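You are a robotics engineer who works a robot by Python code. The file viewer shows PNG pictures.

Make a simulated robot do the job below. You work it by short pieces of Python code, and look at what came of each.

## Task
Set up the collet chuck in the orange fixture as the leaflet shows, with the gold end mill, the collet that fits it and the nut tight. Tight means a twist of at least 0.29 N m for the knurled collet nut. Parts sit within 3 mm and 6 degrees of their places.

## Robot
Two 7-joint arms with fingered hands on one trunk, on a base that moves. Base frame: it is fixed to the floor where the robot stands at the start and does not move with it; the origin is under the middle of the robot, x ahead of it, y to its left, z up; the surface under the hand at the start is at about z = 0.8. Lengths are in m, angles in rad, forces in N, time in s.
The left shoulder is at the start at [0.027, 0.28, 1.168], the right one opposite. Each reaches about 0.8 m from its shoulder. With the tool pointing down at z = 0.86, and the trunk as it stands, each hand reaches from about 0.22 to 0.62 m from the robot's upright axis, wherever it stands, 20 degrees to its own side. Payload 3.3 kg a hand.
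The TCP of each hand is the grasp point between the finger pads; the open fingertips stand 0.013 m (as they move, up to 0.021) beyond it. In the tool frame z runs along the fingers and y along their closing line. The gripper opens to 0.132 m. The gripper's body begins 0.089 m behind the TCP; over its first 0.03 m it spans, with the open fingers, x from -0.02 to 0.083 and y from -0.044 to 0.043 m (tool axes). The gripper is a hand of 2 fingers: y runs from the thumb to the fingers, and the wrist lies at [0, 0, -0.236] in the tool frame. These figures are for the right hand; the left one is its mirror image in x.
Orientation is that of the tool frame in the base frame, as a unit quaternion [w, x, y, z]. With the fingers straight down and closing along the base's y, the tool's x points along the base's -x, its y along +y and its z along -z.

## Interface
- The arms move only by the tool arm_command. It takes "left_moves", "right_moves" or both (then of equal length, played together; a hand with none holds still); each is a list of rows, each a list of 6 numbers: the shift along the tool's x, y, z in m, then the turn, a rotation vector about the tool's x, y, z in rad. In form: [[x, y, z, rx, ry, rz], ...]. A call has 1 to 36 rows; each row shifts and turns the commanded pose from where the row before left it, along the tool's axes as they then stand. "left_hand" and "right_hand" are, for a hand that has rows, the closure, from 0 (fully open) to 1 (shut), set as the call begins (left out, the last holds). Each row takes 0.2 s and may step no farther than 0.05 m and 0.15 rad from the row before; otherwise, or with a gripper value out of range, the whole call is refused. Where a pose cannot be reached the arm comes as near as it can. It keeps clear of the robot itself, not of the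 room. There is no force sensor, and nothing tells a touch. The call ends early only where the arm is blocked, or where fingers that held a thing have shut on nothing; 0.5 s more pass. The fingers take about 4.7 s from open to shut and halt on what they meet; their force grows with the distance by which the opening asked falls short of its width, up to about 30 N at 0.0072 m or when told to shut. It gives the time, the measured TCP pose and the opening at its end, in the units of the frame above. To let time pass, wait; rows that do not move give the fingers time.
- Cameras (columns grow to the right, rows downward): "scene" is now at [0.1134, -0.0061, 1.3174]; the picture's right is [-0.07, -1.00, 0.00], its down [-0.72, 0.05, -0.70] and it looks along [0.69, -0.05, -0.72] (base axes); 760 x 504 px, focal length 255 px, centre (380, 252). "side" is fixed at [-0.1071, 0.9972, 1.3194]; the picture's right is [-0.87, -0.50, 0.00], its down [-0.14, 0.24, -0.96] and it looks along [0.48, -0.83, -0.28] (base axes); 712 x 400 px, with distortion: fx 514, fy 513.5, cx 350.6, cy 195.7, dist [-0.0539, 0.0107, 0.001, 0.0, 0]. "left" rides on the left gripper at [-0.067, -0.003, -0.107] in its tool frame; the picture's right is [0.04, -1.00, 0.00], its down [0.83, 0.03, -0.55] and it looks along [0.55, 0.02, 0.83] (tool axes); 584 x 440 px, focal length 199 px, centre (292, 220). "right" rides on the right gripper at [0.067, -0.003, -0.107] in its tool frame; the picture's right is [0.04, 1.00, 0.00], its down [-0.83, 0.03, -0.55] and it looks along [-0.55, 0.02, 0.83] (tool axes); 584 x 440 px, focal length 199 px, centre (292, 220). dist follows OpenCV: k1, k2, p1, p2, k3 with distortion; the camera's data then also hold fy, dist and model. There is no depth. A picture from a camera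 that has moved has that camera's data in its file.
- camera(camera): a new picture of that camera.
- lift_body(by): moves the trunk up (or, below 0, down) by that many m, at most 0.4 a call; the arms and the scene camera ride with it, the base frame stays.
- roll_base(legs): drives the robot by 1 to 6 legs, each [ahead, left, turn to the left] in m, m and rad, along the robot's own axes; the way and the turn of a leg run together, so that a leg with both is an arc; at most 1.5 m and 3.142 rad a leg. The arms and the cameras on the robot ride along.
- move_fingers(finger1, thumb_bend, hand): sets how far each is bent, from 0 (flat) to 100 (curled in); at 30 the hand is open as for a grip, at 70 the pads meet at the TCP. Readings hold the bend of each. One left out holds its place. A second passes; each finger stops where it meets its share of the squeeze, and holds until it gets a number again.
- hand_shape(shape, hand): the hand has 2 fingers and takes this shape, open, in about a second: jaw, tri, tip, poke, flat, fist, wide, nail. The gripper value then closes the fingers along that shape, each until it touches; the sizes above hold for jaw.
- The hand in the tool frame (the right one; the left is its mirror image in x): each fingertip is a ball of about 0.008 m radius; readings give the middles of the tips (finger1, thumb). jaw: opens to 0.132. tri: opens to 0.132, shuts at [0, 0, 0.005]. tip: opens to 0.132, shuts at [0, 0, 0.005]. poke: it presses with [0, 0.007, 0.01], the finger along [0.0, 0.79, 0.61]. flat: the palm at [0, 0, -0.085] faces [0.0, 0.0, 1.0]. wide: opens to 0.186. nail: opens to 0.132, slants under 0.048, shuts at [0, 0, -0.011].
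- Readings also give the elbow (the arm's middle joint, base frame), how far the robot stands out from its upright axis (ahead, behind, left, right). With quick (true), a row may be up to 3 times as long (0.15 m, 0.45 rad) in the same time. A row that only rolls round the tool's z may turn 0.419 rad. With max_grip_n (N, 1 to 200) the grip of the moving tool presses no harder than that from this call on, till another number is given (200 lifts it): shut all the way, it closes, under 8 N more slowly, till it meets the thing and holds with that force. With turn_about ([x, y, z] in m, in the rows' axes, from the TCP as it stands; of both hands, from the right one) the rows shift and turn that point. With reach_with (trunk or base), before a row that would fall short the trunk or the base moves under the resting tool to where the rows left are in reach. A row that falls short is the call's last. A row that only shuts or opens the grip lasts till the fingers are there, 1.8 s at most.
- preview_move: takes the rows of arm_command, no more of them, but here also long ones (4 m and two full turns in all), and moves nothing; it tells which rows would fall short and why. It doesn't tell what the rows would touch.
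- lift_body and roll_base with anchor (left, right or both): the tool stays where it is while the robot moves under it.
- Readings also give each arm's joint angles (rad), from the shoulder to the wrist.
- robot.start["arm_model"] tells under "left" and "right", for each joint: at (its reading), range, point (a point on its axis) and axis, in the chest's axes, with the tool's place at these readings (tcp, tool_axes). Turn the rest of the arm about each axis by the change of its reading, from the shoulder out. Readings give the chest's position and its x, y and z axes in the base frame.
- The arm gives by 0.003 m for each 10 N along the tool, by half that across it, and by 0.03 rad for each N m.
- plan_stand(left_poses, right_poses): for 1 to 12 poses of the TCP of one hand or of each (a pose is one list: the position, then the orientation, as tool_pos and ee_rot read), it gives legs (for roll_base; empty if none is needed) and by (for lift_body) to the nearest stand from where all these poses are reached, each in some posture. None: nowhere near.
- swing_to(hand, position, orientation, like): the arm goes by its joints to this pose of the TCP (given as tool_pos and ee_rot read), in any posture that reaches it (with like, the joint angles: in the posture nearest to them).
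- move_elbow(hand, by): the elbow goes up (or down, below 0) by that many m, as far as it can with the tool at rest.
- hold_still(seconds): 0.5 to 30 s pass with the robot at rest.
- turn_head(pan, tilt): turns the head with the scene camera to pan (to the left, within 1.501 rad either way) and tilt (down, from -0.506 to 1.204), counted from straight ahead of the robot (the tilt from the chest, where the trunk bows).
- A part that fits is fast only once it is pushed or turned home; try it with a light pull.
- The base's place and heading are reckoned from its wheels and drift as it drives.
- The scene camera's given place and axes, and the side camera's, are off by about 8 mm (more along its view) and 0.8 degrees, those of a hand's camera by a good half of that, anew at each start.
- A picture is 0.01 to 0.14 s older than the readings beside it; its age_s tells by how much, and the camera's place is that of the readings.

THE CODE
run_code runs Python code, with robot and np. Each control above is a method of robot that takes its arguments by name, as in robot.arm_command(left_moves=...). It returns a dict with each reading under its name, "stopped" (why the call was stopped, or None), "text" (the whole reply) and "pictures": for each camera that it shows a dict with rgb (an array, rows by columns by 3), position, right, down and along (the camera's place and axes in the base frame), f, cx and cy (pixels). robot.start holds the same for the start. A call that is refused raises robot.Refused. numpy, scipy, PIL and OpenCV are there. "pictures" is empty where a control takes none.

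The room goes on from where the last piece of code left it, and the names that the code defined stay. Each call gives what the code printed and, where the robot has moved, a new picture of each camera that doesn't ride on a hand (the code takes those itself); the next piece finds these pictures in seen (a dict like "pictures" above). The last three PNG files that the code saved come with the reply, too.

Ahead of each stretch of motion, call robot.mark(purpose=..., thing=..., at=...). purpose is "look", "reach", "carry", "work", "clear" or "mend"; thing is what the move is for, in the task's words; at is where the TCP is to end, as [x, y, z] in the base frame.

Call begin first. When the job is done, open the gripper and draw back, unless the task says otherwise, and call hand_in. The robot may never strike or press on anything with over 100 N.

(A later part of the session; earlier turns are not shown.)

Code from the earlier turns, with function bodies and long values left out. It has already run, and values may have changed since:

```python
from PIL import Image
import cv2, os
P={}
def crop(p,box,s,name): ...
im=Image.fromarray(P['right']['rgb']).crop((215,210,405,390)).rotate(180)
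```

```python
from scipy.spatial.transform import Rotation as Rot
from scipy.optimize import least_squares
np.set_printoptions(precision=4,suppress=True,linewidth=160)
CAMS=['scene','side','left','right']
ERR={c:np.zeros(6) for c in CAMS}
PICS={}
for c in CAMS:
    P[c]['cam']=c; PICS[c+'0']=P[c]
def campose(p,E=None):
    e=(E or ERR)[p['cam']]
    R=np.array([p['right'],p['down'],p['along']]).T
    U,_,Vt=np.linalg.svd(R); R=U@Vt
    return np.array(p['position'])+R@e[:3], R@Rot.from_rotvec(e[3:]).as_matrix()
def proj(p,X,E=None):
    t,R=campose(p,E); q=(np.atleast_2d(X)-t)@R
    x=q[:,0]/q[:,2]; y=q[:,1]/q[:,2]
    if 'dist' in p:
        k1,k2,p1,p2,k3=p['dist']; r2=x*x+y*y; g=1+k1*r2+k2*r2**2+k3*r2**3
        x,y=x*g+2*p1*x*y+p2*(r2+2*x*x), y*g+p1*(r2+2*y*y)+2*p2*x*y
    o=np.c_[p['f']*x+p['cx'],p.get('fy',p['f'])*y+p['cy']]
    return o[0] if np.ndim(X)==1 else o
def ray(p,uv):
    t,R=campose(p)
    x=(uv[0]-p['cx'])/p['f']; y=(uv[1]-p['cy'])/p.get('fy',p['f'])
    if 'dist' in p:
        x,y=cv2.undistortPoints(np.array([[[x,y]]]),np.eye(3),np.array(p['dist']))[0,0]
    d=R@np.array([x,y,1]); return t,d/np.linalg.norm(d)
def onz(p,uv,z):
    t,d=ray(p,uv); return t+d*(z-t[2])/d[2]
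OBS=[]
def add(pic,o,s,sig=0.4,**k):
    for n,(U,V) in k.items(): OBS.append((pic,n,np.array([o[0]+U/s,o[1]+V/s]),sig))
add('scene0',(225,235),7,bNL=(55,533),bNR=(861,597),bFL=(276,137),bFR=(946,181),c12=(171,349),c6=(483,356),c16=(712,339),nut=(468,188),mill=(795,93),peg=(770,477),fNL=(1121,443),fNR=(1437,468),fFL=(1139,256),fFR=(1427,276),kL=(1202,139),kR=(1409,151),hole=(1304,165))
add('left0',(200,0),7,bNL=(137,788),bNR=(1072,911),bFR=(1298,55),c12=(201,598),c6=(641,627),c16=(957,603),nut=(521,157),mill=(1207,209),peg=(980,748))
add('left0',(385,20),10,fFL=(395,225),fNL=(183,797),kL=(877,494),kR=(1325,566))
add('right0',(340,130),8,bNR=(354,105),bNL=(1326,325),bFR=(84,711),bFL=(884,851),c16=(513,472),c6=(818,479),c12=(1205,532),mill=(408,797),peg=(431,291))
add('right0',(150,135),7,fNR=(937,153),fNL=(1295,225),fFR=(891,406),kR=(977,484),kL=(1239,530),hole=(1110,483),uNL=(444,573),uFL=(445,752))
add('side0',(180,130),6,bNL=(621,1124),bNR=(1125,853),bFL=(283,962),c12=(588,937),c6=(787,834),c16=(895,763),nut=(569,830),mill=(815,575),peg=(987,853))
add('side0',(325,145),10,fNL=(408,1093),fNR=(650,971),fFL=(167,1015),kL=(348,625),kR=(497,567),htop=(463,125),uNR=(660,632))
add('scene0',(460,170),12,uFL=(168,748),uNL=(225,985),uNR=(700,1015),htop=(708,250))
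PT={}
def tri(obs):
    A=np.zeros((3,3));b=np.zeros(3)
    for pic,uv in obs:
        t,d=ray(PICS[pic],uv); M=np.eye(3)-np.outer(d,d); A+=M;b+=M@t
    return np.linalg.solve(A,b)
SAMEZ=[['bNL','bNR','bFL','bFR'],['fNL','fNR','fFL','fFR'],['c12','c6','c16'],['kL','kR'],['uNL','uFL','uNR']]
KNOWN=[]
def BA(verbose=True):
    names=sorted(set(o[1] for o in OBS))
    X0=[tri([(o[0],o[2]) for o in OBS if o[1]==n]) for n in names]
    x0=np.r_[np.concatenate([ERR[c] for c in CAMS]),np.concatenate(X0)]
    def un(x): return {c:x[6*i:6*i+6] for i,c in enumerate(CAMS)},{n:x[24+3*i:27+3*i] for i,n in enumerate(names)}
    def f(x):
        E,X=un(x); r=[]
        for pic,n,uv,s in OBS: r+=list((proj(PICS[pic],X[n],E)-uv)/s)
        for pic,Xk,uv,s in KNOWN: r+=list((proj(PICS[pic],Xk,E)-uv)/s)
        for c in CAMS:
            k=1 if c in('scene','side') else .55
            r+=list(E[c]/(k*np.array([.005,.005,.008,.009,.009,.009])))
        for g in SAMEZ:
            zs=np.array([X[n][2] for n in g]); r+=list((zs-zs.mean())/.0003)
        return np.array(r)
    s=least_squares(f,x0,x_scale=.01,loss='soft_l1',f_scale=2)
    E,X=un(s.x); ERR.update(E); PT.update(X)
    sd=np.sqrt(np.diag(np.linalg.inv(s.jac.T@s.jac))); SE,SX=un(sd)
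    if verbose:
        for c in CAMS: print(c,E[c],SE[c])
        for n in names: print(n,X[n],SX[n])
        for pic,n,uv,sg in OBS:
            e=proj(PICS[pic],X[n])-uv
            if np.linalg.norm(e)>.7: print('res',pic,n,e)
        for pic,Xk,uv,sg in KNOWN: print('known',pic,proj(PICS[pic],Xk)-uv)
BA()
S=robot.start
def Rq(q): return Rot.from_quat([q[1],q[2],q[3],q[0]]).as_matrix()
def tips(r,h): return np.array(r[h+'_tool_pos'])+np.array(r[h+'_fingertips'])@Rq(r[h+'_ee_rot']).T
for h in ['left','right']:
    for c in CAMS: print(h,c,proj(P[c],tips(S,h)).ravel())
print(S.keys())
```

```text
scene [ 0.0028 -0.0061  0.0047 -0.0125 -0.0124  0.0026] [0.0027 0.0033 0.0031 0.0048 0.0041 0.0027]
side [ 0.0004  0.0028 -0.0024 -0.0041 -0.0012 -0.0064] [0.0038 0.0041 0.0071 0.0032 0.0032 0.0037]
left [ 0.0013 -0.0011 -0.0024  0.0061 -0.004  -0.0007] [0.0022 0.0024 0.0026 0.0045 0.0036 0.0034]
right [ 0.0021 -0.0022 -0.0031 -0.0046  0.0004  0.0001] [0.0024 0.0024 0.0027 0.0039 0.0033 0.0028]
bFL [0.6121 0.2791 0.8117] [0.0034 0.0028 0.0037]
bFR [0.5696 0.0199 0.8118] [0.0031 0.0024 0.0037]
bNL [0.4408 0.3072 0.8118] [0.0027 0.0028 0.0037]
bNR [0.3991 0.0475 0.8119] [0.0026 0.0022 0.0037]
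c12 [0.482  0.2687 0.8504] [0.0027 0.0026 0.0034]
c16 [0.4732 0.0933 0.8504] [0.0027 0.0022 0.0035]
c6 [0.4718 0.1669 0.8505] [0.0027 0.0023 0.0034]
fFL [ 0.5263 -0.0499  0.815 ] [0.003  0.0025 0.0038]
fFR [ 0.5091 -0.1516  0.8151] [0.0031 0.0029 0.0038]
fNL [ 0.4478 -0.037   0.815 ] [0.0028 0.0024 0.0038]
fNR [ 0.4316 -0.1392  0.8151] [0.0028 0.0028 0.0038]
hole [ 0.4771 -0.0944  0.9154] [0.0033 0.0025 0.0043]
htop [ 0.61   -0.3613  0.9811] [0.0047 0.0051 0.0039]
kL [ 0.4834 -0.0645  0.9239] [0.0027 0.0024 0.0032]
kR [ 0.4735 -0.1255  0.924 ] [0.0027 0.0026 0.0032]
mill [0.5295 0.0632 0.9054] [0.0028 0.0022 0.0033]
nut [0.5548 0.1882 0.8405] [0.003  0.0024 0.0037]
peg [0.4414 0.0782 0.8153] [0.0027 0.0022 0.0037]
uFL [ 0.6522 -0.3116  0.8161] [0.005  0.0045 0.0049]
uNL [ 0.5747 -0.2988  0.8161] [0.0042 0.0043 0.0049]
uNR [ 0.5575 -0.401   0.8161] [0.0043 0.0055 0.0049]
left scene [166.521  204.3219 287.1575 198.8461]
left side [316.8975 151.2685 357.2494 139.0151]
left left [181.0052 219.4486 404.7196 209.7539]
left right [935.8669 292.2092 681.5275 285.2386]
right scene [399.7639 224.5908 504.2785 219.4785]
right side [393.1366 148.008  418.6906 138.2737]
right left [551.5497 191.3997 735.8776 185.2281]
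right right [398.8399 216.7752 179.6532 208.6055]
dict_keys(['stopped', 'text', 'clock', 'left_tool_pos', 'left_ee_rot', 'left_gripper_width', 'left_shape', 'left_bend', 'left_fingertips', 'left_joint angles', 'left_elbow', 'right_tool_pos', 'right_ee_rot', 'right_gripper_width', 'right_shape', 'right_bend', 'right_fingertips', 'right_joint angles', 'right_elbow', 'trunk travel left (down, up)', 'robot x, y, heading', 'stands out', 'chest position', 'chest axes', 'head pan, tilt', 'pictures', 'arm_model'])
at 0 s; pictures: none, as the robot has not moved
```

```python
def circ(c,r,n=72,ax=None):
    a=np.linspace(0,2*np.pi,n+1)
    if ax is None: u,v=np.array([1,0,0.]),np.array([0,1.,0])
    else:
        ax=np.array(ax)/np.linalg.norm(ax); u=np.cross(ax,[.3,.5,.8]);u/=np.linalg.norm(u);v=np.cross(ax,u)
    return np.array(c)+r*(np.outer(np.cos(a),u)+np.outer(np.sin(a),v))
def ball(p,c,r): return circ(c,r,ax=np.array(c)-campose(p)[0])
def view(p,box,s,curves=(),name=None,gamma=1,pts=()):
    box=[int(round(b)) for b in box]
    rgb=p['rgb'] if gamma==1 else (255*(p['rgb']/255.)**gamma).astype(np.uint8)
    im=Image.fromarray(rgb).crop(box); im=np.array(im.resize((int(im.width*s),int(im.height*s)),Image.BICUBIC))
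    cols=[(255,0,0),(0,255,0),(0,255,255),(255,255,0),(255,0,255)]
    for i,c in enumerate(curves):
        uv=(proj(p,np.array(c))-box[:2])*s-.5
        cv2.polylines(im,[np.int32(uv*16)],False,cols[i%5],1,cv2.LINE_AA,4)
    for X in pts:
        uv=(proj(p,np.array(X))-box[:2])*s
        cv2.drawMarker(im,(int(uv[0]),int(uv[1])),(255,0,0),cv2.MARKER_CROSS,10,1)
    if name: Image.fromarray(im).save(name); print(name,box[:2],s)
    return im
def around(p,X,h,s,curves=(),name=None,**k):
    u=np.round(proj(p,np.array(X))); 
    if not name: print(p['cam'],u-h,s)
    return view(p,(u[0]-h,u[1]-h,u[0]+h,u[1]+h),s,curves,name,**k)
def snap(c,name=None,n=4):
    rs=[robot.camera(camera=c) for i in range(n)]
    p=dict(rs[-1]['pictures'][c]); p['rgb']=np.mean([r['pictures'][c]['rgb'] for r in rs],0).round().astype(np.uint8); p['cam']=c
    p['r']={k:v for k,v in rs[-1].items() if k!='pictures'}
    if name: PICS[name]=p
    return p
print(robot.camera(camera='left')['text'])
rows=[]
for c in ['scene','side']:
    rows.append(np.hstack([around(P[c],t,15,12,[ball(P[c],t,.008)],gamma=.6) for h in ['left','right'] for t in tips(S,h)]))
rows.append(np.hstack([around(P[h],t,30,6,[ball(P[h],t,.008)],gamma=.6) for h in ['left','right'] for t in tips(S,h)]))
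Image.fromarray(np.vstack(rows)).save('a.png')
```

```text
taken
scene [152. 189.] 12
scene [272. 184.] 12
scene [385. 210.] 12
scene [489. 204.] 12
side [302. 136.] 12
side [342. 124.] 12
side [378. 133.] 12
side [404. 123.] 12
left [151. 189.] 6
left [375. 180.] 6
right [369. 187.] 6
right [150. 179.] 6
at 0 s; pictures: a.png
```

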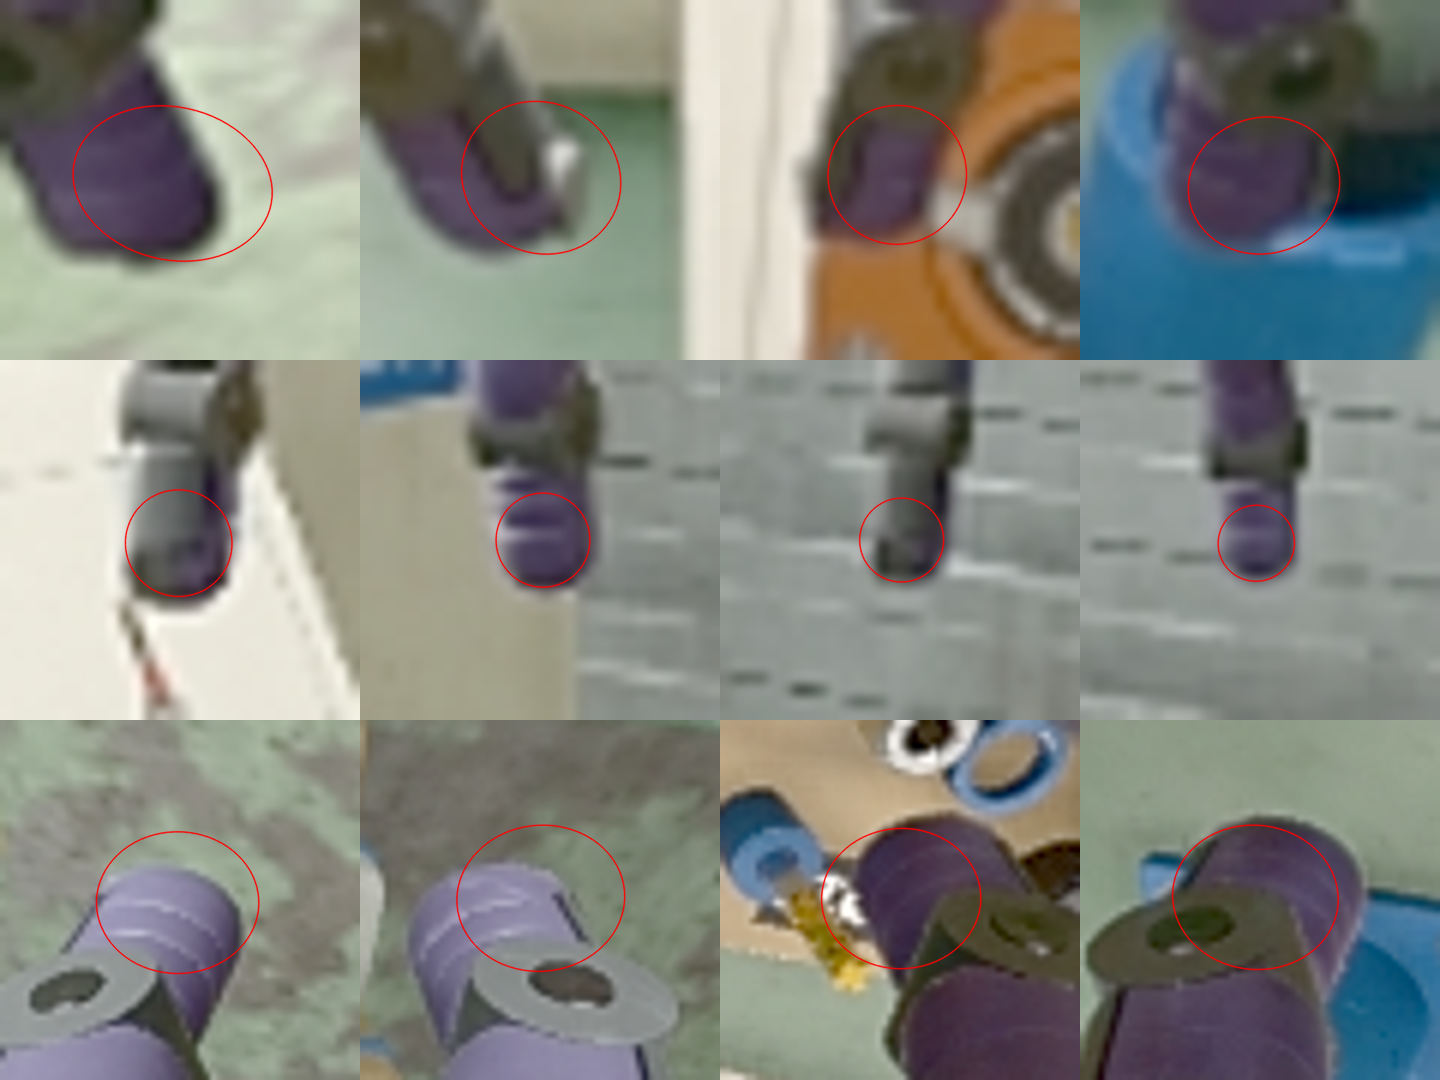

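```python
TN=np.array([[0,.0742,.005],[0,-.0748,.005]])
def tipsN(r,h): return np.array(r[h+'_tool_pos'])+TN@Rq(r[h+'_ee_rot']).T
KNOWN.clear()
d={'scene':[(-3.8,0),(-3,0),(-1.8,-.2),(-1.8,-.2)],'side':[(0,.6),(.2,.3),(.5,.2),(0,.3)]}
allt=list(tips(S,'left'))+list(tips(S,'right')); alln=list(tipsN(S,'left'))+list(tipsN(S,'right'))
for c in d:
    for t,tn,dd in zip(allt,alln,d[c]): KNOWN.append((c+'0',tn,proj(P[c],t)+dd,.7))
for c,i,dd in [('left',0,(-3,5.8)),('left',1,(-7,6.3)),('right',2,(6,-2)),('right',3,(3.5,-1.7))]:
    KNOWN.append((c+'0',alln[i],proj(P[c],allt[i])+dd,1.5))
BA()
for uv in [(157,344),(659,393),(400,367)]: print('edge',onz(P['scene'],uv,.803))
for a,b in [((299.3,125.7),(189.3,153)),((300,237),(229,272)),((444.5,256),(351.5,231))]: print('leaflet',tri([('scene0',a),('side0',b)]))
print('backboard',tri([('scene0',(234,99)),('side0',(77,151))]))
crop(P['side'],(450,60,712,400),4,'a.png')
crop(P['left'],(260,150,560,440),4,'l.png')
```

```text
scene [ 0.0041 -0.0051  0.0065 -0.0081 -0.0082  0.0033] [0.0014 0.0014 0.0008 0.0035 0.003  0.0018]
side [-0.0004  0.0018 -0.0009 -0.0043 -0.001  -0.0059] [0.0028 0.0029 0.0045 0.0026 0.0026 0.003 ]
left [ 0.0044 -0.0049 -0.0036  0.0051 -0.0038  0.0019] [0.0009 0.0009 0.0009 0.0037 0.0027 0.0025]
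right [-0.0005 -0.0009 -0.0023 -0.0061 -0.0039  0.0006] [0.0008 0.0008 0.0009 0.0034 0.0026 0.0021]
bFL [0.6162 0.2751 0.8103] [0.0018 0.0014 0.0016]
bFR [0.5727 0.0157 0.8104] [0.0014 0.0009 0.0016]
bNL [0.4444 0.3034 0.8104] [0.0013 0.0012 0.0015]
bNR [0.402  0.0438 0.8105] [0.0011 0.0008 0.0015]
c12 [0.4855 0.2649 0.8492] [0.0012 0.0011 0.0013]
c16 [0.4763 0.0895 0.8492] [0.0011 0.0007 0.0013]
c6 [0.4751 0.1632 0.8492] [0.0011 0.0008 0.0013]
fFL [ 0.5292 -0.054   0.8139] [0.0013 0.001  0.0016]
fFR [ 0.512  -0.156   0.8139] [0.0015 0.0011 0.0016]
fNL [ 0.4506 -0.041   0.8139] [0.0012 0.0008 0.0016]
fNR [ 0.4342 -0.1433  0.8139] [0.0012 0.001  0.0016]
hole [ 0.4801 -0.0983  0.914 ] [0.0021 0.0008 0.0029]
htop [ 0.6137 -0.3675  0.98  ] [0.0029 0.003  0.0022]
kL [ 0.4863 -0.0684  0.923 ] [0.001  0.0007 0.0011]
kR [ 0.4762 -0.1294  0.923 ] [0.001  0.0008 0.0012]
mill [0.5326 0.0594 0.9045] [0.001  0.0007 0.0013]
nut [0.5582 0.1843 0.8392] [0.0013 0.001  0.0017]
peg [0.4444 0.0743 0.8141] [0.0011 0.0008 0.0016]
uFL [ 0.6564 -0.3178  0.8144] [0.0033 0.0024 0.003 ]
uNL [ 0.5783 -0.3046  0.8144] [0.0027 0.0023 0.003 ]
uNR [ 0.5611 -0.4073  0.8144] [0.0027 0.0033 0.003 ]
known scene0 [0.3627 0.1572]
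known scene0 [-0.1639  0.0227]
known scene0 [-0.3606  0.2405]
known scene0 [0.4998 0.0562]
known side0 [0.0277 0.025 ]
known side0 [ 0.0685 -0.1081]
known side0 [-0.2661 -0.1473]
known side0 [ 0.2231 -0.324 ]
known left0 [-0.245  -1.1302]
known left0 [ 0.8218 -0.2782]
known right0 [0.5174 0.047 ]
known right0 [-0.0958  0.1813]
edge [0.3805 0.441  0.803 ]
edge [ 0.2209 -0.5184  0.803 ]
edge [ 0.2989 -0.0577  0.803 ]
leaflet [0.8309 0.1538 1.0636]
leaflet [0.6895 0.192  0.8018]
leaflet [ 0.5955 -0.2199  0.7892]
backboard [0.9685 0.3522 1.0912]
at 0 s; pictures: a.png, l.png
```

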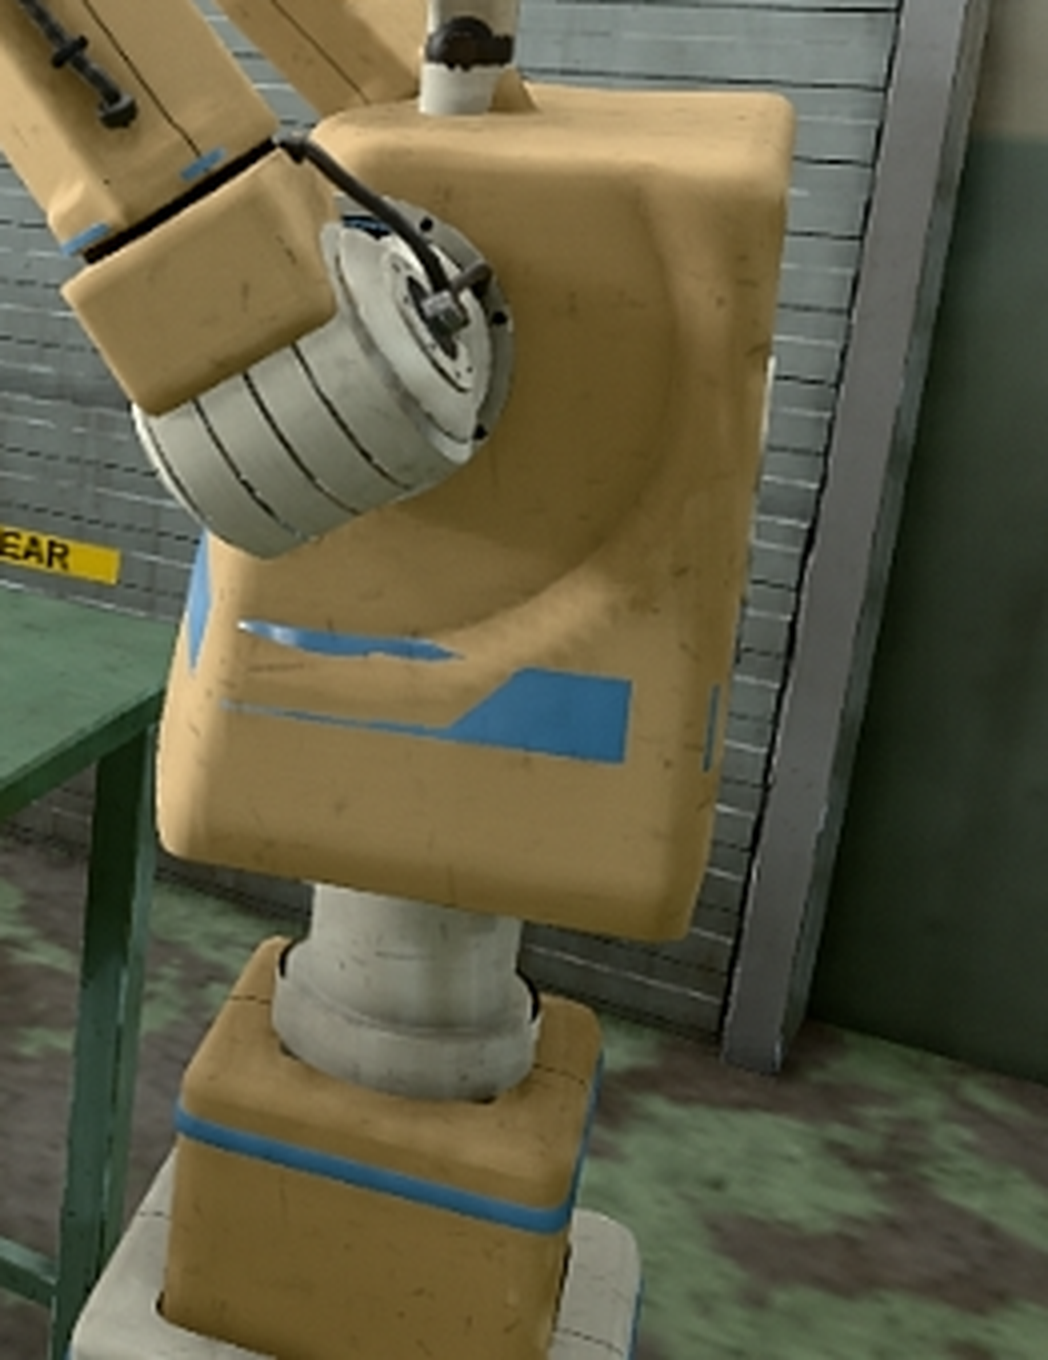

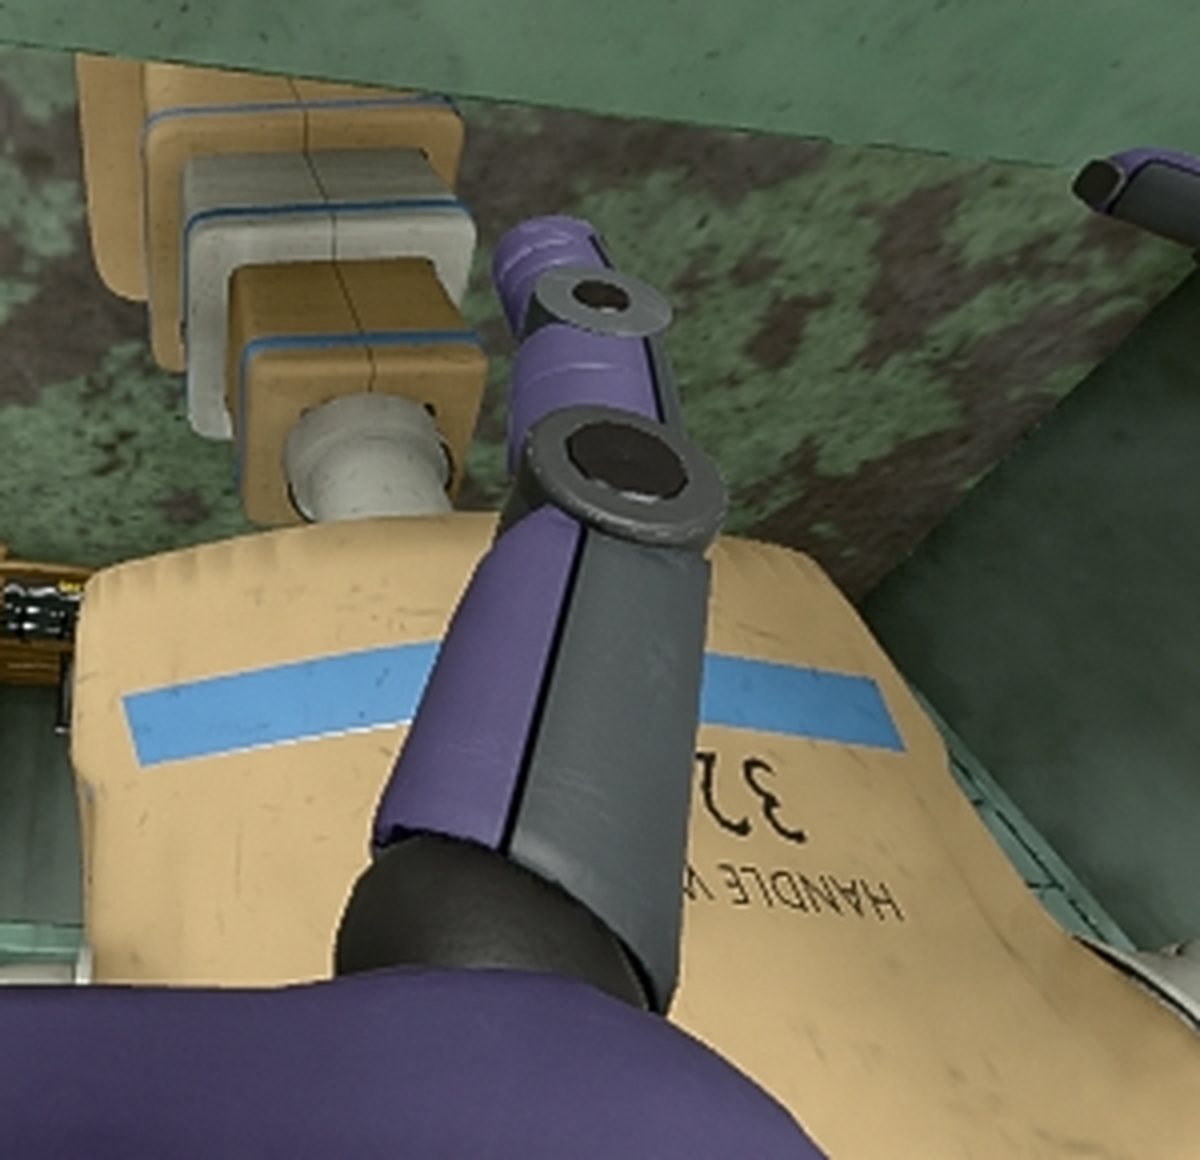

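```python
print('trunk corner',tri([('side0',(491,271)),('left0',(282,294.5))]))
print('col corner',tri([('side0',(495,337)),('left0',(321,237))]))
def ony(p,uv,y):
    t,d=ray(p,uv); return t+d*(y-t[1])/d[1]
print('front mid',ony(P['left'],(380,279),0),ony(P['left'],(352,234),0),ony(P['left'],(343,201),0),ony(P['left'],(336,176),0))
print('scene bottom',ray(P['scene'],(400,490)))
AM=S['arm_model']
def fk(h,q):
    m=AM[h]; R=np.eye(3); t=np.zeros(3); pts=[]
    for i in range(7):
        p=np.array(m['point'][i]); pts.append(R@p+t)
        Ri=Rot.from_rotvec(np.array(m['axis'][i])*(q[i]-m['at'][i])).as_matrix()
        t=t+R@(p-Ri@p); R=R@Ri
    return R@np.array(m['tcp'])+t, R@np.array(m['tool_axes']).T, pts
def Rz(a): return Rot.from_rotvec([0,0,a]).as_matrix()
R0=np.diag([-1.,1,-1])
def Rd(yaw): return Rz(np.radians(yaw))@R0
def quat(R):
    q=Rot.from_matrix(R).as_quat(); return [q[3],q[0],q[1],q[2]]
CH0=np.array(S['chest position']); CR0=np.array(S['chest axes']).T
def ik(h,p,R,stand=(0,0,0,0),q0=None,w=.002):
    Rb=Rz(stand[2]); cp=Rb@CH0+[stand[0],stand[1],stand[3]]; cR=Rb@CR0
    pl=cR.T@(np.array(p)-cp); Rl=cR.T@R
    rg=np.array(AM[h]['range']); mid=rg.mean(1); hw=(rg[:,1]-rg[:,0])/2
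    def f(q):
        a,b,_=fk(h,q); return np.r_[a-pl,.3*Rot.from_matrix(b@Rl.T).as_rotvec(),w*((q-mid)/hw)**3]
    s=least_squares(f,np.clip(AM[h]['at'] if q0 is None else q0,rg[:,0]+1e-3,rg[:,1]-1e-3),bounds=(rg[:,0],rg[:,1]))
    return s.x,np.linalg.norm(s.fun[:6]),cR@fk(h,s.x)[2][3]+cp
FX=np.array([.4813,-.0988]); HX=np.array([.609,-.3625])
poses={'right':[(*HX,.96),(*HX,1.09),(*FX,1.09),(*FX,.96)],'left':[(.4855,.265,.835),(.5326,.0594,.88),(.558,.184,.825),(*FX,.97),(*FX,1.10)]}
for st in [(0,0,0,0),(.12,-.02,-.165,.1),(.14,-.04,-.165,.1),(.14,-.04,-.165,0),(.13,-.08,-.165,.06)]:
    print(st)
    for h in poses:
        for p in poses[h]:
            q,e,el=ik(h,p,Rd(0),st); print(' ',h,np.array(p),q.round(2),round(e,4),el.round(2))
r=robot.plan_stand(left_poses=[list(p)+quat(Rd(0)) for p in poses['left']],right_poses=[list(p)+quat(Rd(0)) for p in poses['right']]); print(r['text'])
```

```text
trunk corner [0.0831 0.2024 0.9532]
col corner [0.0918 0.0893 0.7613]
front mid [0.1499 0.     0.9714] [0.1072 0.     0.7669] [0.1425 0.     0.624 ] [0.1771 0.     0.4757]
scene bottom (array([ 0.1213, -0.0108,  1.3162]), array([ 0.0077, -0.05  , -0.9987]))
(0, 0, 0, 0)
  right [ 0.609  -0.3625  0.96  ] [ 1.89  0.17 -2.57  0.5  -1.15  0.91  0.46] 0.0544 [ 0.31 -0.31  1.23]
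  right [ 0.609  -0.3625  1.09  ] [ 2.15  0.17 -2.57  0.58 -1.33  0.95  0.36] 0.0829 [ 0.29 -0.31  1.3 ]
  right [ 0.4813 -0.0988  1.09  ] [ 2.36 -0.28 -2.57  0.86 -1.05  1.29  1.12] 0.008 [ 0.24 -0.18  1.34]
  right [ 0.4813 -0.0988  0.96  ] [ 2.09 -0.17 -2.32  1.   -1.1   0.84  1.19] 0.0001 [ 0.29 -0.21  1.28]
  left [0.4855 0.265  0.835 ] [ 1.81  0.32 -2.2   1.19 -1.1   0.38 -2.24] 0.0 [0.31 0.35 1.21]
  left [0.5326 0.0594 0.88  ] [ 1.78 -0.38 -2.57  0.53 -0.95  0.95 -1.97] 0.0193 [0.29 0.16 1.19]
  left [0.558 0.184 0.825] [ 1.64 -0.16 -2.57  0.45 -0.96  0.86 -2.24] 0.0143 [0.31 0.22 1.15]
  left [ 0.4813 -0.0988  0.97  ] [ 2.14 -0.4  -2.29  0.96 -0.76  0.85 -1.5 ] 0.0732 [0.26 0.15 1.28]
  left [ 0.4813 -0.0988  1.1   ] [ 2.4  -0.4  -2.57  0.86 -0.12  1.29 -1.02] 0.0776 [0.23 0.15 1.34]
(0.12, -0.02, -0.165, 0.1)
  right [ 0.609  -0.3625  0.96  ] [ 1.77  0.05 -2.45  0.66 -1.08  0.77  0.57] 0.0001 [ 0.39 -0.34  1.29]
  right [ 0.609  -0.3625  1.09  ] [ 2.02 -0.01 -2.57  0.65 -1.27  1.02  0.44] 0.0068 [ 0.38 -0.33  1.36]
  right [ 0.4813 -0.0988  1.09  ] [ 2.27 -0.18 -2.02  1.46 -1.07  0.72  1.5 ] 0.0 [ 0.34 -0.26  1.43]
  right [ 0.4813 -0.0988  0.96  ] [ 1.9  -0.19 -2.02  1.43 -1.1   0.35  1.47] 0.0 [ 0.38 -0.27  1.34]
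  left [0.4855 0.265  0.835 ] [ 1.47  0.91 -1.97  1.93 -1.12 -0.25 -2.  ] 0.0 [0.42 0.43 1.23]
  left [0.5326 0.0594 0.88  ] [ 1.68  0.19 -2.07  1.55 -1.09  0.08 -1.61] 0.0 [0.48 0.23 1.28]
  left [0.558 0.184 0.825] [ 1.5   0.54 -2.01  1.52 -1.08 -0.07 -2.  ] 0.0 [0.47 0.34 1.23]
  left [ 0.4813 -0.0988  0.97  ] [ 1.92 -0.32 -2.03  1.27 -1.11  0.44 -1.35] 0.0 [0.43 0.09 1.34]
  left [ 0.4813 -0.0988  1.1   ] [ 2.31 -0.32 -2.06  1.29 -1.03  0.83 -1.31] 0.0 [0.38 0.1  1.43]
(0.14, -0.04, -0.165, 0.1)
  right [ 0.609  -0.3625  0.96  ] [ 1.81  0.15 -2.25  0.91 -1.16  0.55  0.64] 0.0 [ 0.4  -0.39  1.31]
  right [ 0.609  -0.3625  1.09  ] [ 2.13  0.06 -2.5   0.94 -1.15  0.93  0.66] 0.0001 [ 0.38 -0.36  1.39]
  right [ 0.4813 -0.0988  1.09  ] [ 2.29 -0.2  -1.96  1.51 -1.06  0.7   1.59] 0.0 [ 0.36 -0.27  1.44]
  right [ 0.4813 -0.0988  0.96  ] [ 1.9  -0.23 -1.99  1.48 -1.1   0.33  1.56] 0.0 [ 0.4  -0.28  1.34]
  left [0.4855 0.265  0.835 ] [ 1.44  1.01 -1.94  2.01 -1.13 -0.29 -2.03] 0.0 [0.42 0.43 1.23]
  left [0.5326 0.0594 0.88  ] [ 1.69  0.26 -2.07  1.71 -1.09  0.02 -1.55] 0.0 [0.51 0.24 1.28]
  left [0.558 0.184 0.825] [ 1.49  0.63 -2.    1.64 -1.08 -0.13 -1.98] 0.0 [0.48 0.34 1.23]
  left [ 0.4813 -0.0988  0.97  ] [ 1.94 -0.24 -1.99  1.48 -1.09  0.37 -1.24] 0.0 [0.46 0.1  1.35]
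  left [ 0.4813 -0.0988  1.1   ] [ 2.32 -0.22 -1.97  1.48 -1.05  0.74 -1.22] 0.0 [0.41 0.11 1.44]
(0.14, -0.04, -0.165, 0)
  right [ 0.609  -0.3625  0.96  ] [ 2.06  0.1  -2.42  0.96 -1.16  0.82  0.67] 0.0 [ 0.39 -0.37  1.28]
  right [ 0.609  -0.3625  1.09  ] [ 2.27 -0.02 -2.57  0.78 -1.39  1.13  0.4 ] 0.0194 [ 0.36 -0.34  1.33]
  right [ 0.4813 -0.0988  1.09  ] [ 2.56 -0.24 -2.05  1.35 -1.02  1.06  1.5 ] 0.0 [ 0.3  -0.26  1.39]
  right [ 0.4813 -0.0988  0.96  ] [ 2.21 -0.2  -1.96  1.53 -1.07  0.61  1.6 ] 0.0 [ 0.37 -0.28  1.32]
  left [0.4855 0.265  0.835 ] [ 1.93  1.04 -2.14  2.23 -1.24 -0.04 -1.83] 0.0 [0.41 0.44 1.21]
  left [0.5326 0.0594 0.88  ] [ 2.01  0.28 -2.08  1.86 -1.08  0.26 -1.43] 0.0 [0.49 0.24 1.27]
  left [0.558 0.184 0.825] [ 1.85  0.66 -2.12  1.86 -1.14  0.07 -1.81] 0.0 [0.48 0.35 1.21]
  left [ 0.4813 -0.0988  0.97  ] [ 2.24 -0.22 -1.97  1.5  -1.05  0.65 -1.21] 0.0 [0.43 0.11 1.32]
  left [ 0.4813 -0.0988  1.1   ] [ 2.6  -0.27 -2.09  1.31 -0.98  1.12 -1.31] 0.0 [0.36 0.11 1.39]
(0.13, -0.08, -0.165, 0.06)
  right [ 0.609  -0.3625  0.96  ] [ 1.9   0.02 -2.34  0.87 -1.14  0.71  0.73] 0.0 [ 0.39 -0.39  1.29]
  right [ 0.609  -0.3625  1.09  ] [ 2.15 -0.11 -2.57  0.74 -1.26  1.11  0.58] 0.0045 [ 0.37 -0.36  1.36]
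  right [ 0.4813 -0.0988  1.09  ] [ 2.41 -0.37 -2.04  1.26 -1.01  0.94  1.56] 0.0001 [ 0.32 -0.26  1.41]
  right [ 0.4813 -0.0988  0.96  ] [ 2.02 -0.37 -2.    1.31 -1.1   0.52  1.55] 0.0 [ 0.37 -0.27  1.32]
  left [0.4855 0.265  0.835 ] [ 1.61  1.15 -1.99  2.03 -1.2  -0.18 -2.13] 0.0 [0.39 0.42 1.22]
  left [0.5326 0.0594 0.88  ] [ 1.82  0.4  -2.1   1.83 -1.1   0.09 -1.58] 0.0 [0.49 0.24 1.27]
  left [0.558 0.184 0.825] [ 1.63  0.76 -2.04  1.71 -1.12 -0.04 -2.04] 0.0 [0.46 0.33 1.22]
  left [ 0.4813 -0.0988  0.97  ] [ 2.07 -0.1  -1.99  1.66 -1.06  0.43 -1.22] 0.0 [0.45 0.1  1.35]
  left [ 0.4813 -0.0988  1.1   ] [ 2.43 -0.09 -1.99  1.57 -1.06  0.82 -1.27] 0.0 [0.4  0.11 1.43]
legs: [[0.15, 0.0, 0.0], [0.0, 0.0, -0.262]]
by: 0.1
at 0 s; pictures: scene, side
```

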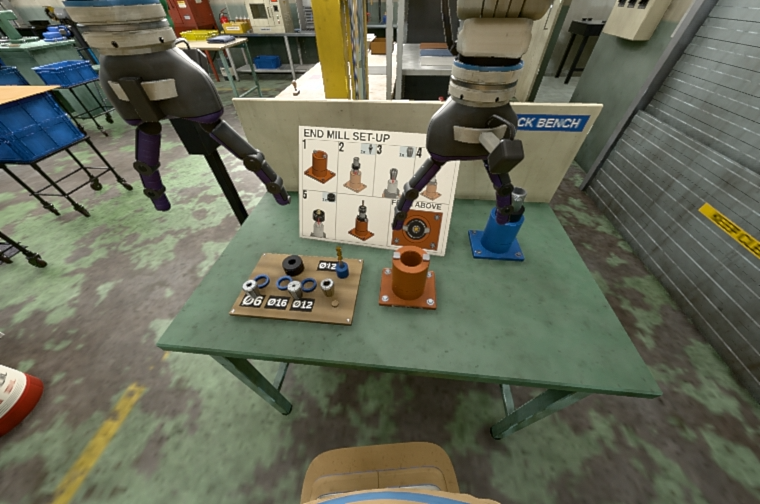

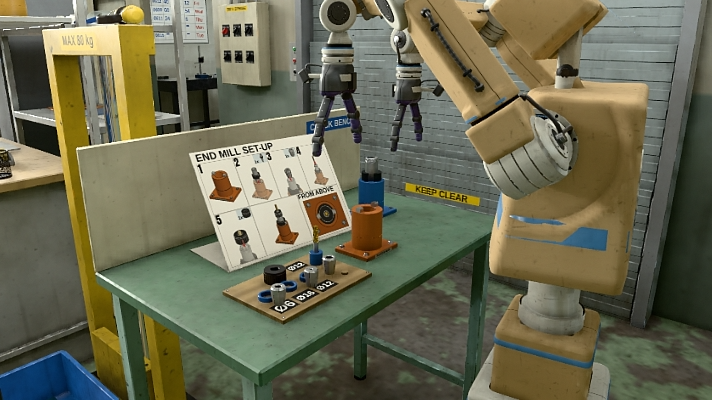

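```python
robot.mark(purpose='reach',thing='collet chuck in the blue stand',at=[0.508,-0.24,1.19])
r=robot.lift_body(by=0.10); print(r['stopped'])
for c in ['left','right','scene']: snap(c,c+'1')
S1=r
r=robot.roll_base(legs=[[0.149,-0.04,-0.17]]); print(r['text'])
S2=r
for c in CAMS: snap(c,c+'2')
crop(PICS['left2'],(0,0,584,440),2,'l.png')
crop(PICS['right2'],(0,0,584,440),2,'r.png')
```

```text
None
clock: 3.9
left_tool_pos: [0.5655, 0.0463, 1.2324]
left_ee_rot: [-0.001, 0.085, 0.996, 0.0]
left_gripper_width: 0.132
left_shape: jaw
left_bend: [30.0, 30.0]
left_fingertips: [[0.0005, 0.0743, 0.0045], [-0.0003, -0.0752, 0.0053]]
left_joint angles: [2.595, 0.051, -2.318, 1.361, -1.237, 1.114, -2.047]
left_elbow: [0.3766, 0.1846, 1.5058]
right_tool_pos: [0.5032, -0.2422, 1.1918]
right_ee_rot: [-0.002, 0.084, 0.996, -0.001]
right_gripper_width: 0.1319
right_shape: jaw
right_bend: [30.0, 30.0]
right_fingertips: [[-0.0001, 0.0739, 0.0055], [0.0003, -0.0742, 0.0054]]
right_joint angles: [2.382, 0.082, -1.946, 1.395, -1.464, 0.831, 1.201]
right_elbow: [0.3237, -0.3684, 1.4725]
trunk travel left (down, up): [-0.55, 0.211]
robot x, y, heading: [0.1367, -0.0489, -0.167]
stands out: [0.495, 0.288, 0.347, 0.345]
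chest position: [0.1462, -0.0537, 1.268]
chest axes: [[0.9857, -0.1679, -0.0149], [0.1679, 0.9858, 0.0], [0.0146, -0.0025, 0.9999]]
head pan, tilt: [-0.072, 0.798]
at 4 s; pictures: scene, side, l.png, r.png
```

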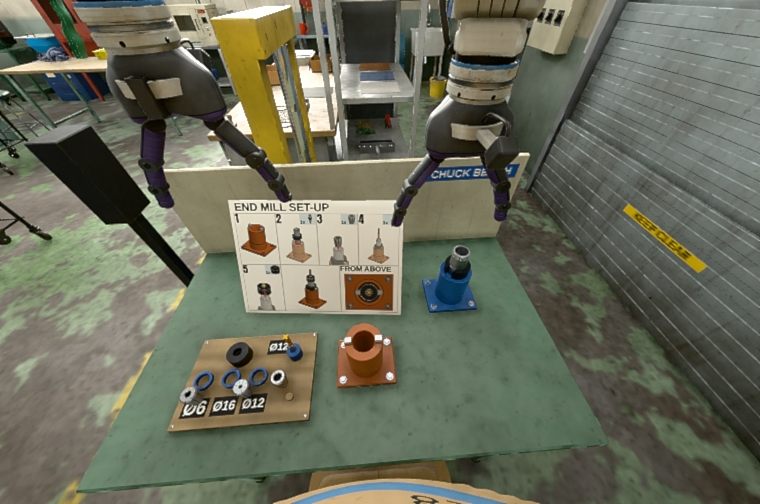

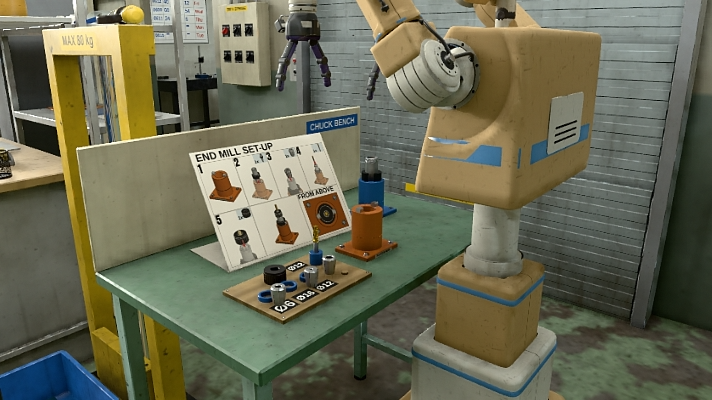

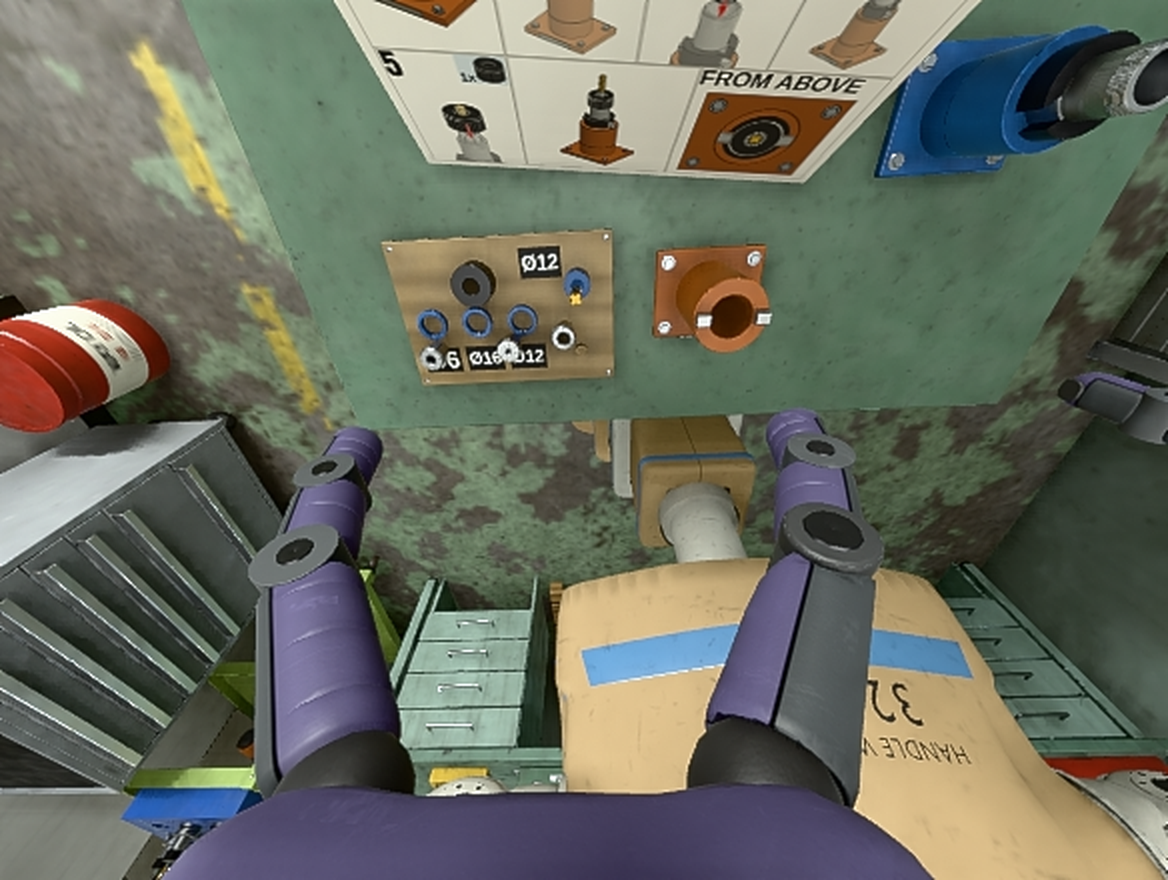

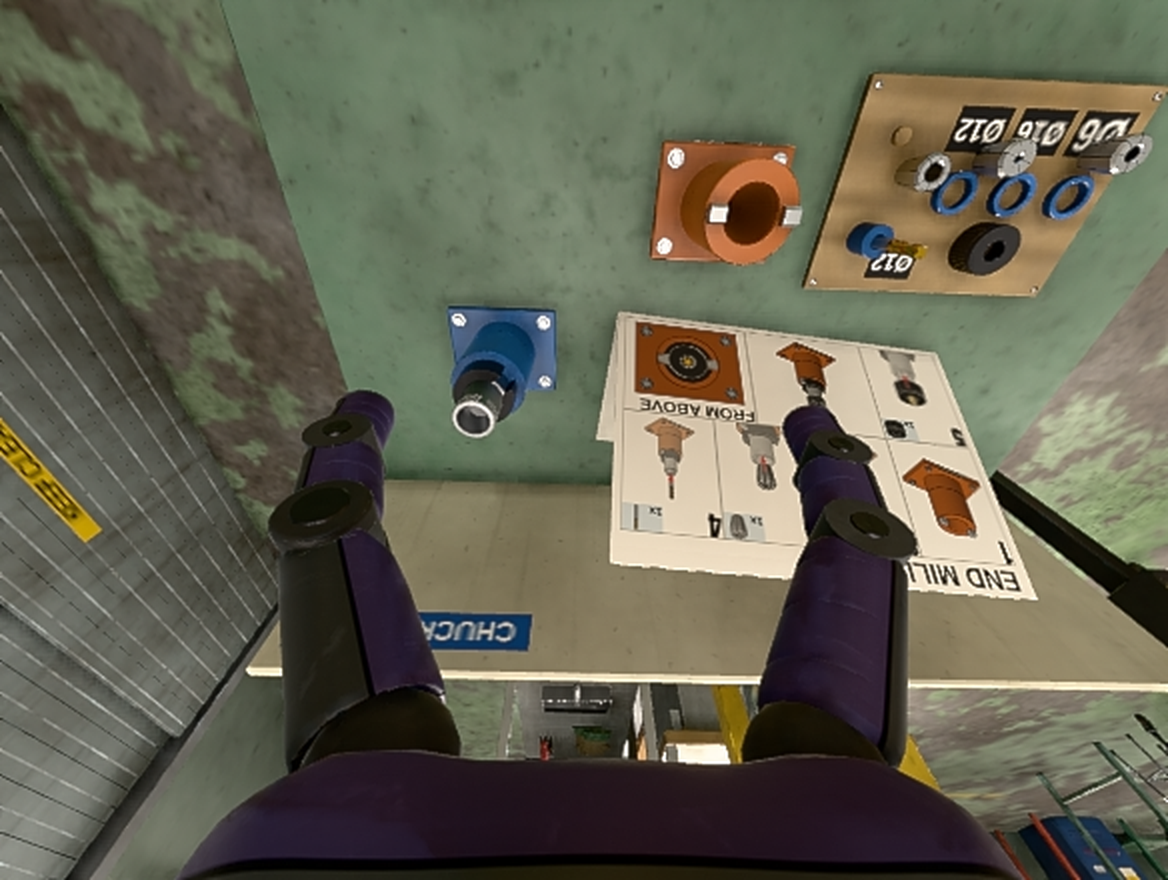

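```python
view(PICS['right2'],(315,25,584,160),6,name='r.png')
view(PICS['left2'],(185,105,395,200),7,name='l.png')
view(PICS['scene2'],(160,315,405,440),6,name='a.png');
```

```text
r.png [315, 25] 6
l.png [185, 105] 7
a.png [160, 315] 6
at 4 s; pictures: r.png, l.png, a.png
```

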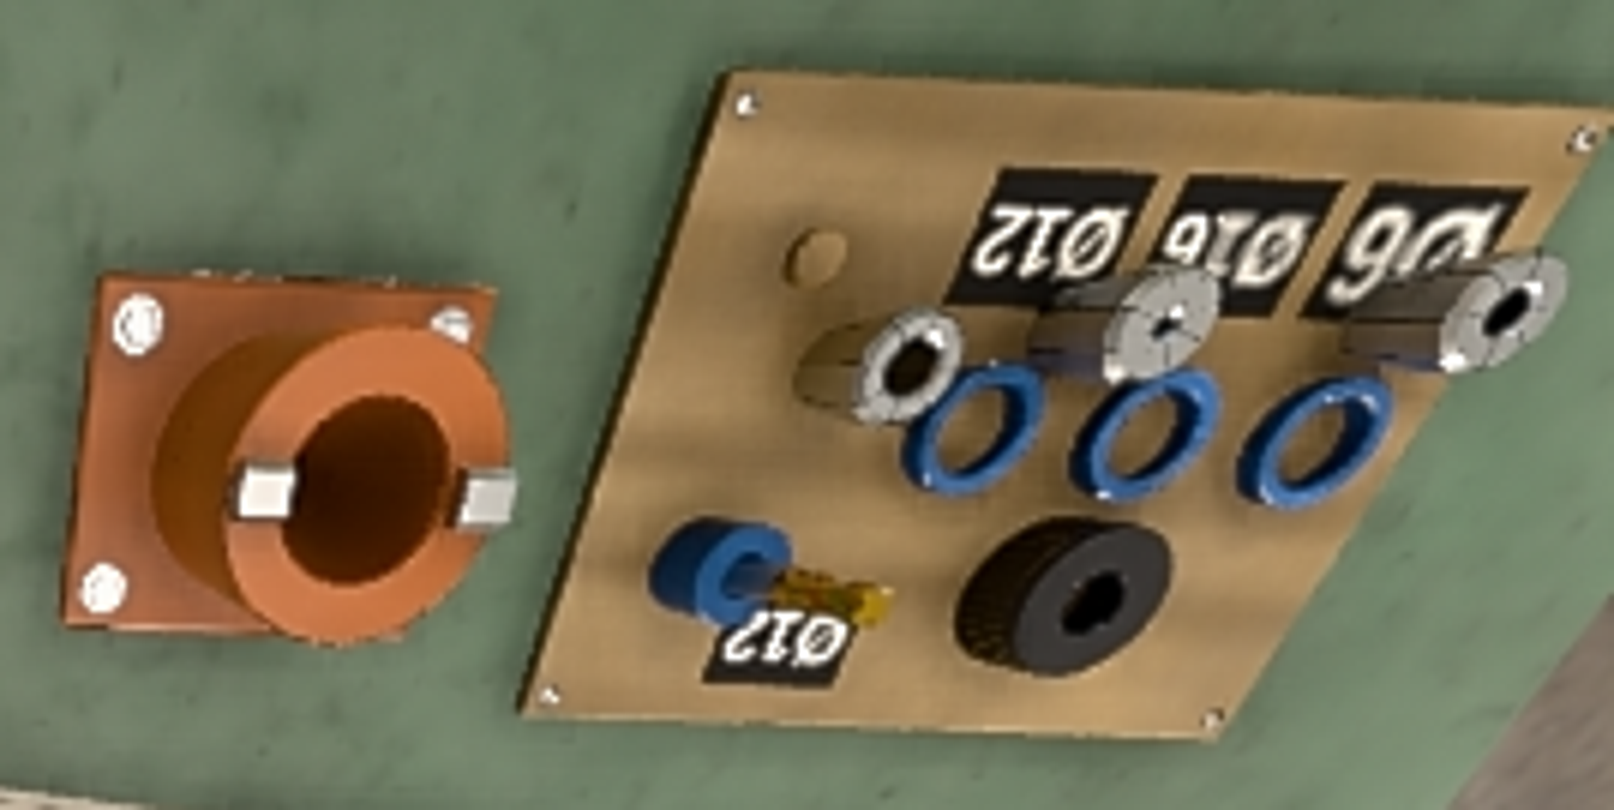

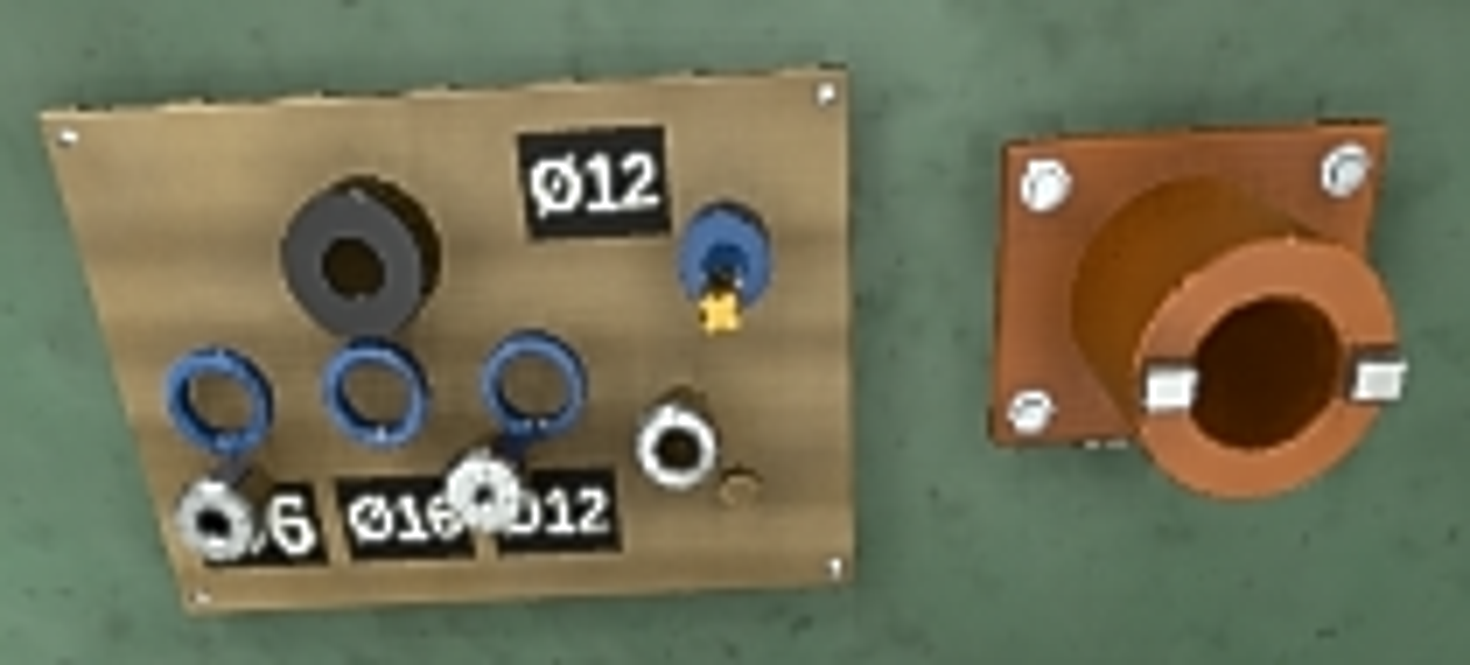

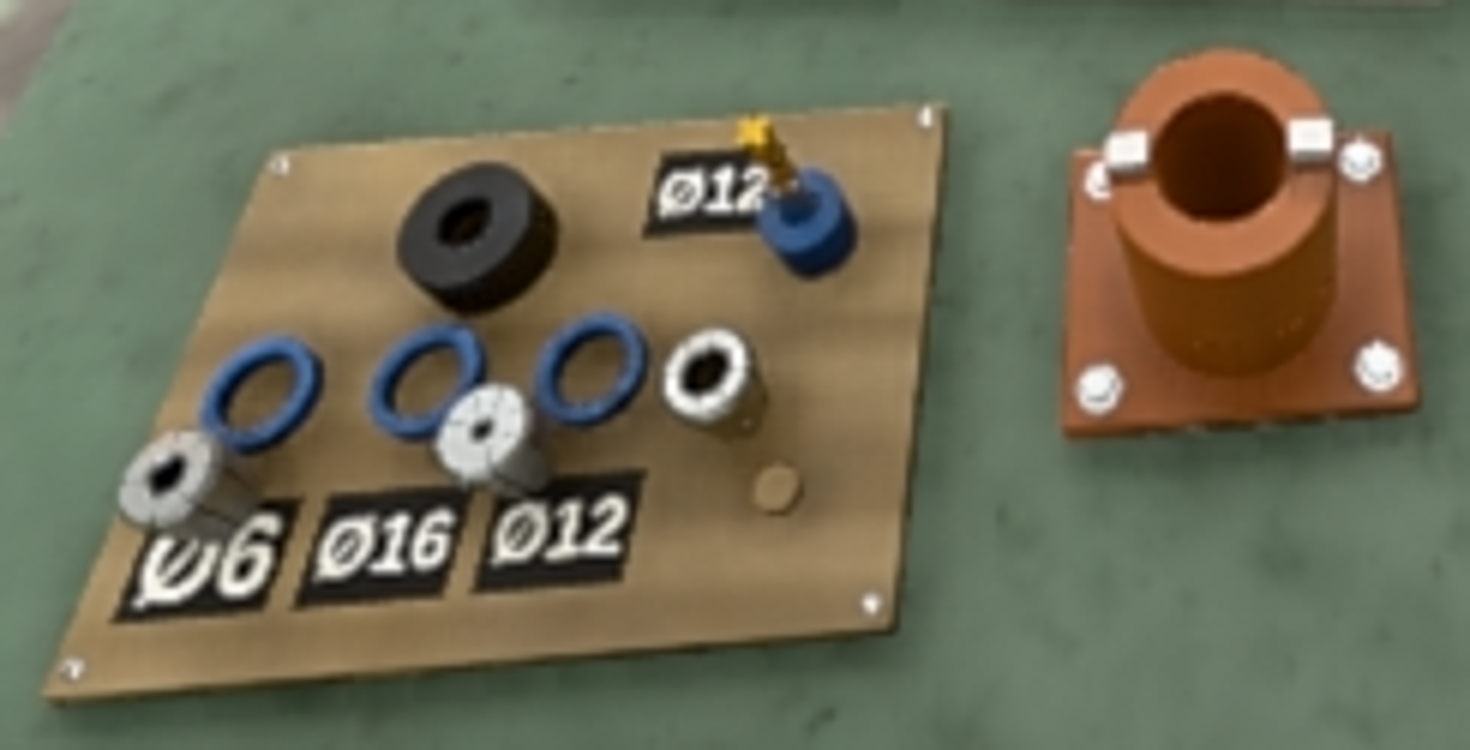

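```python
view(PICS['right2'],(215,145,290,225),14,name='r2.png',gamma=.6)
view(PICS['left2'],(430,0,584,100),9,name='l2.png',gamma=.6)
view(PICS['scene2'],(415,238,485,318),14,name='a2.png',gamma=.6);
```

```text
r2.png [215, 145] 14
l2.png [430, 0] 9
a2.png [415, 238] 14
at 4 s; pictures: r2.png, l2.png, a2.png
```

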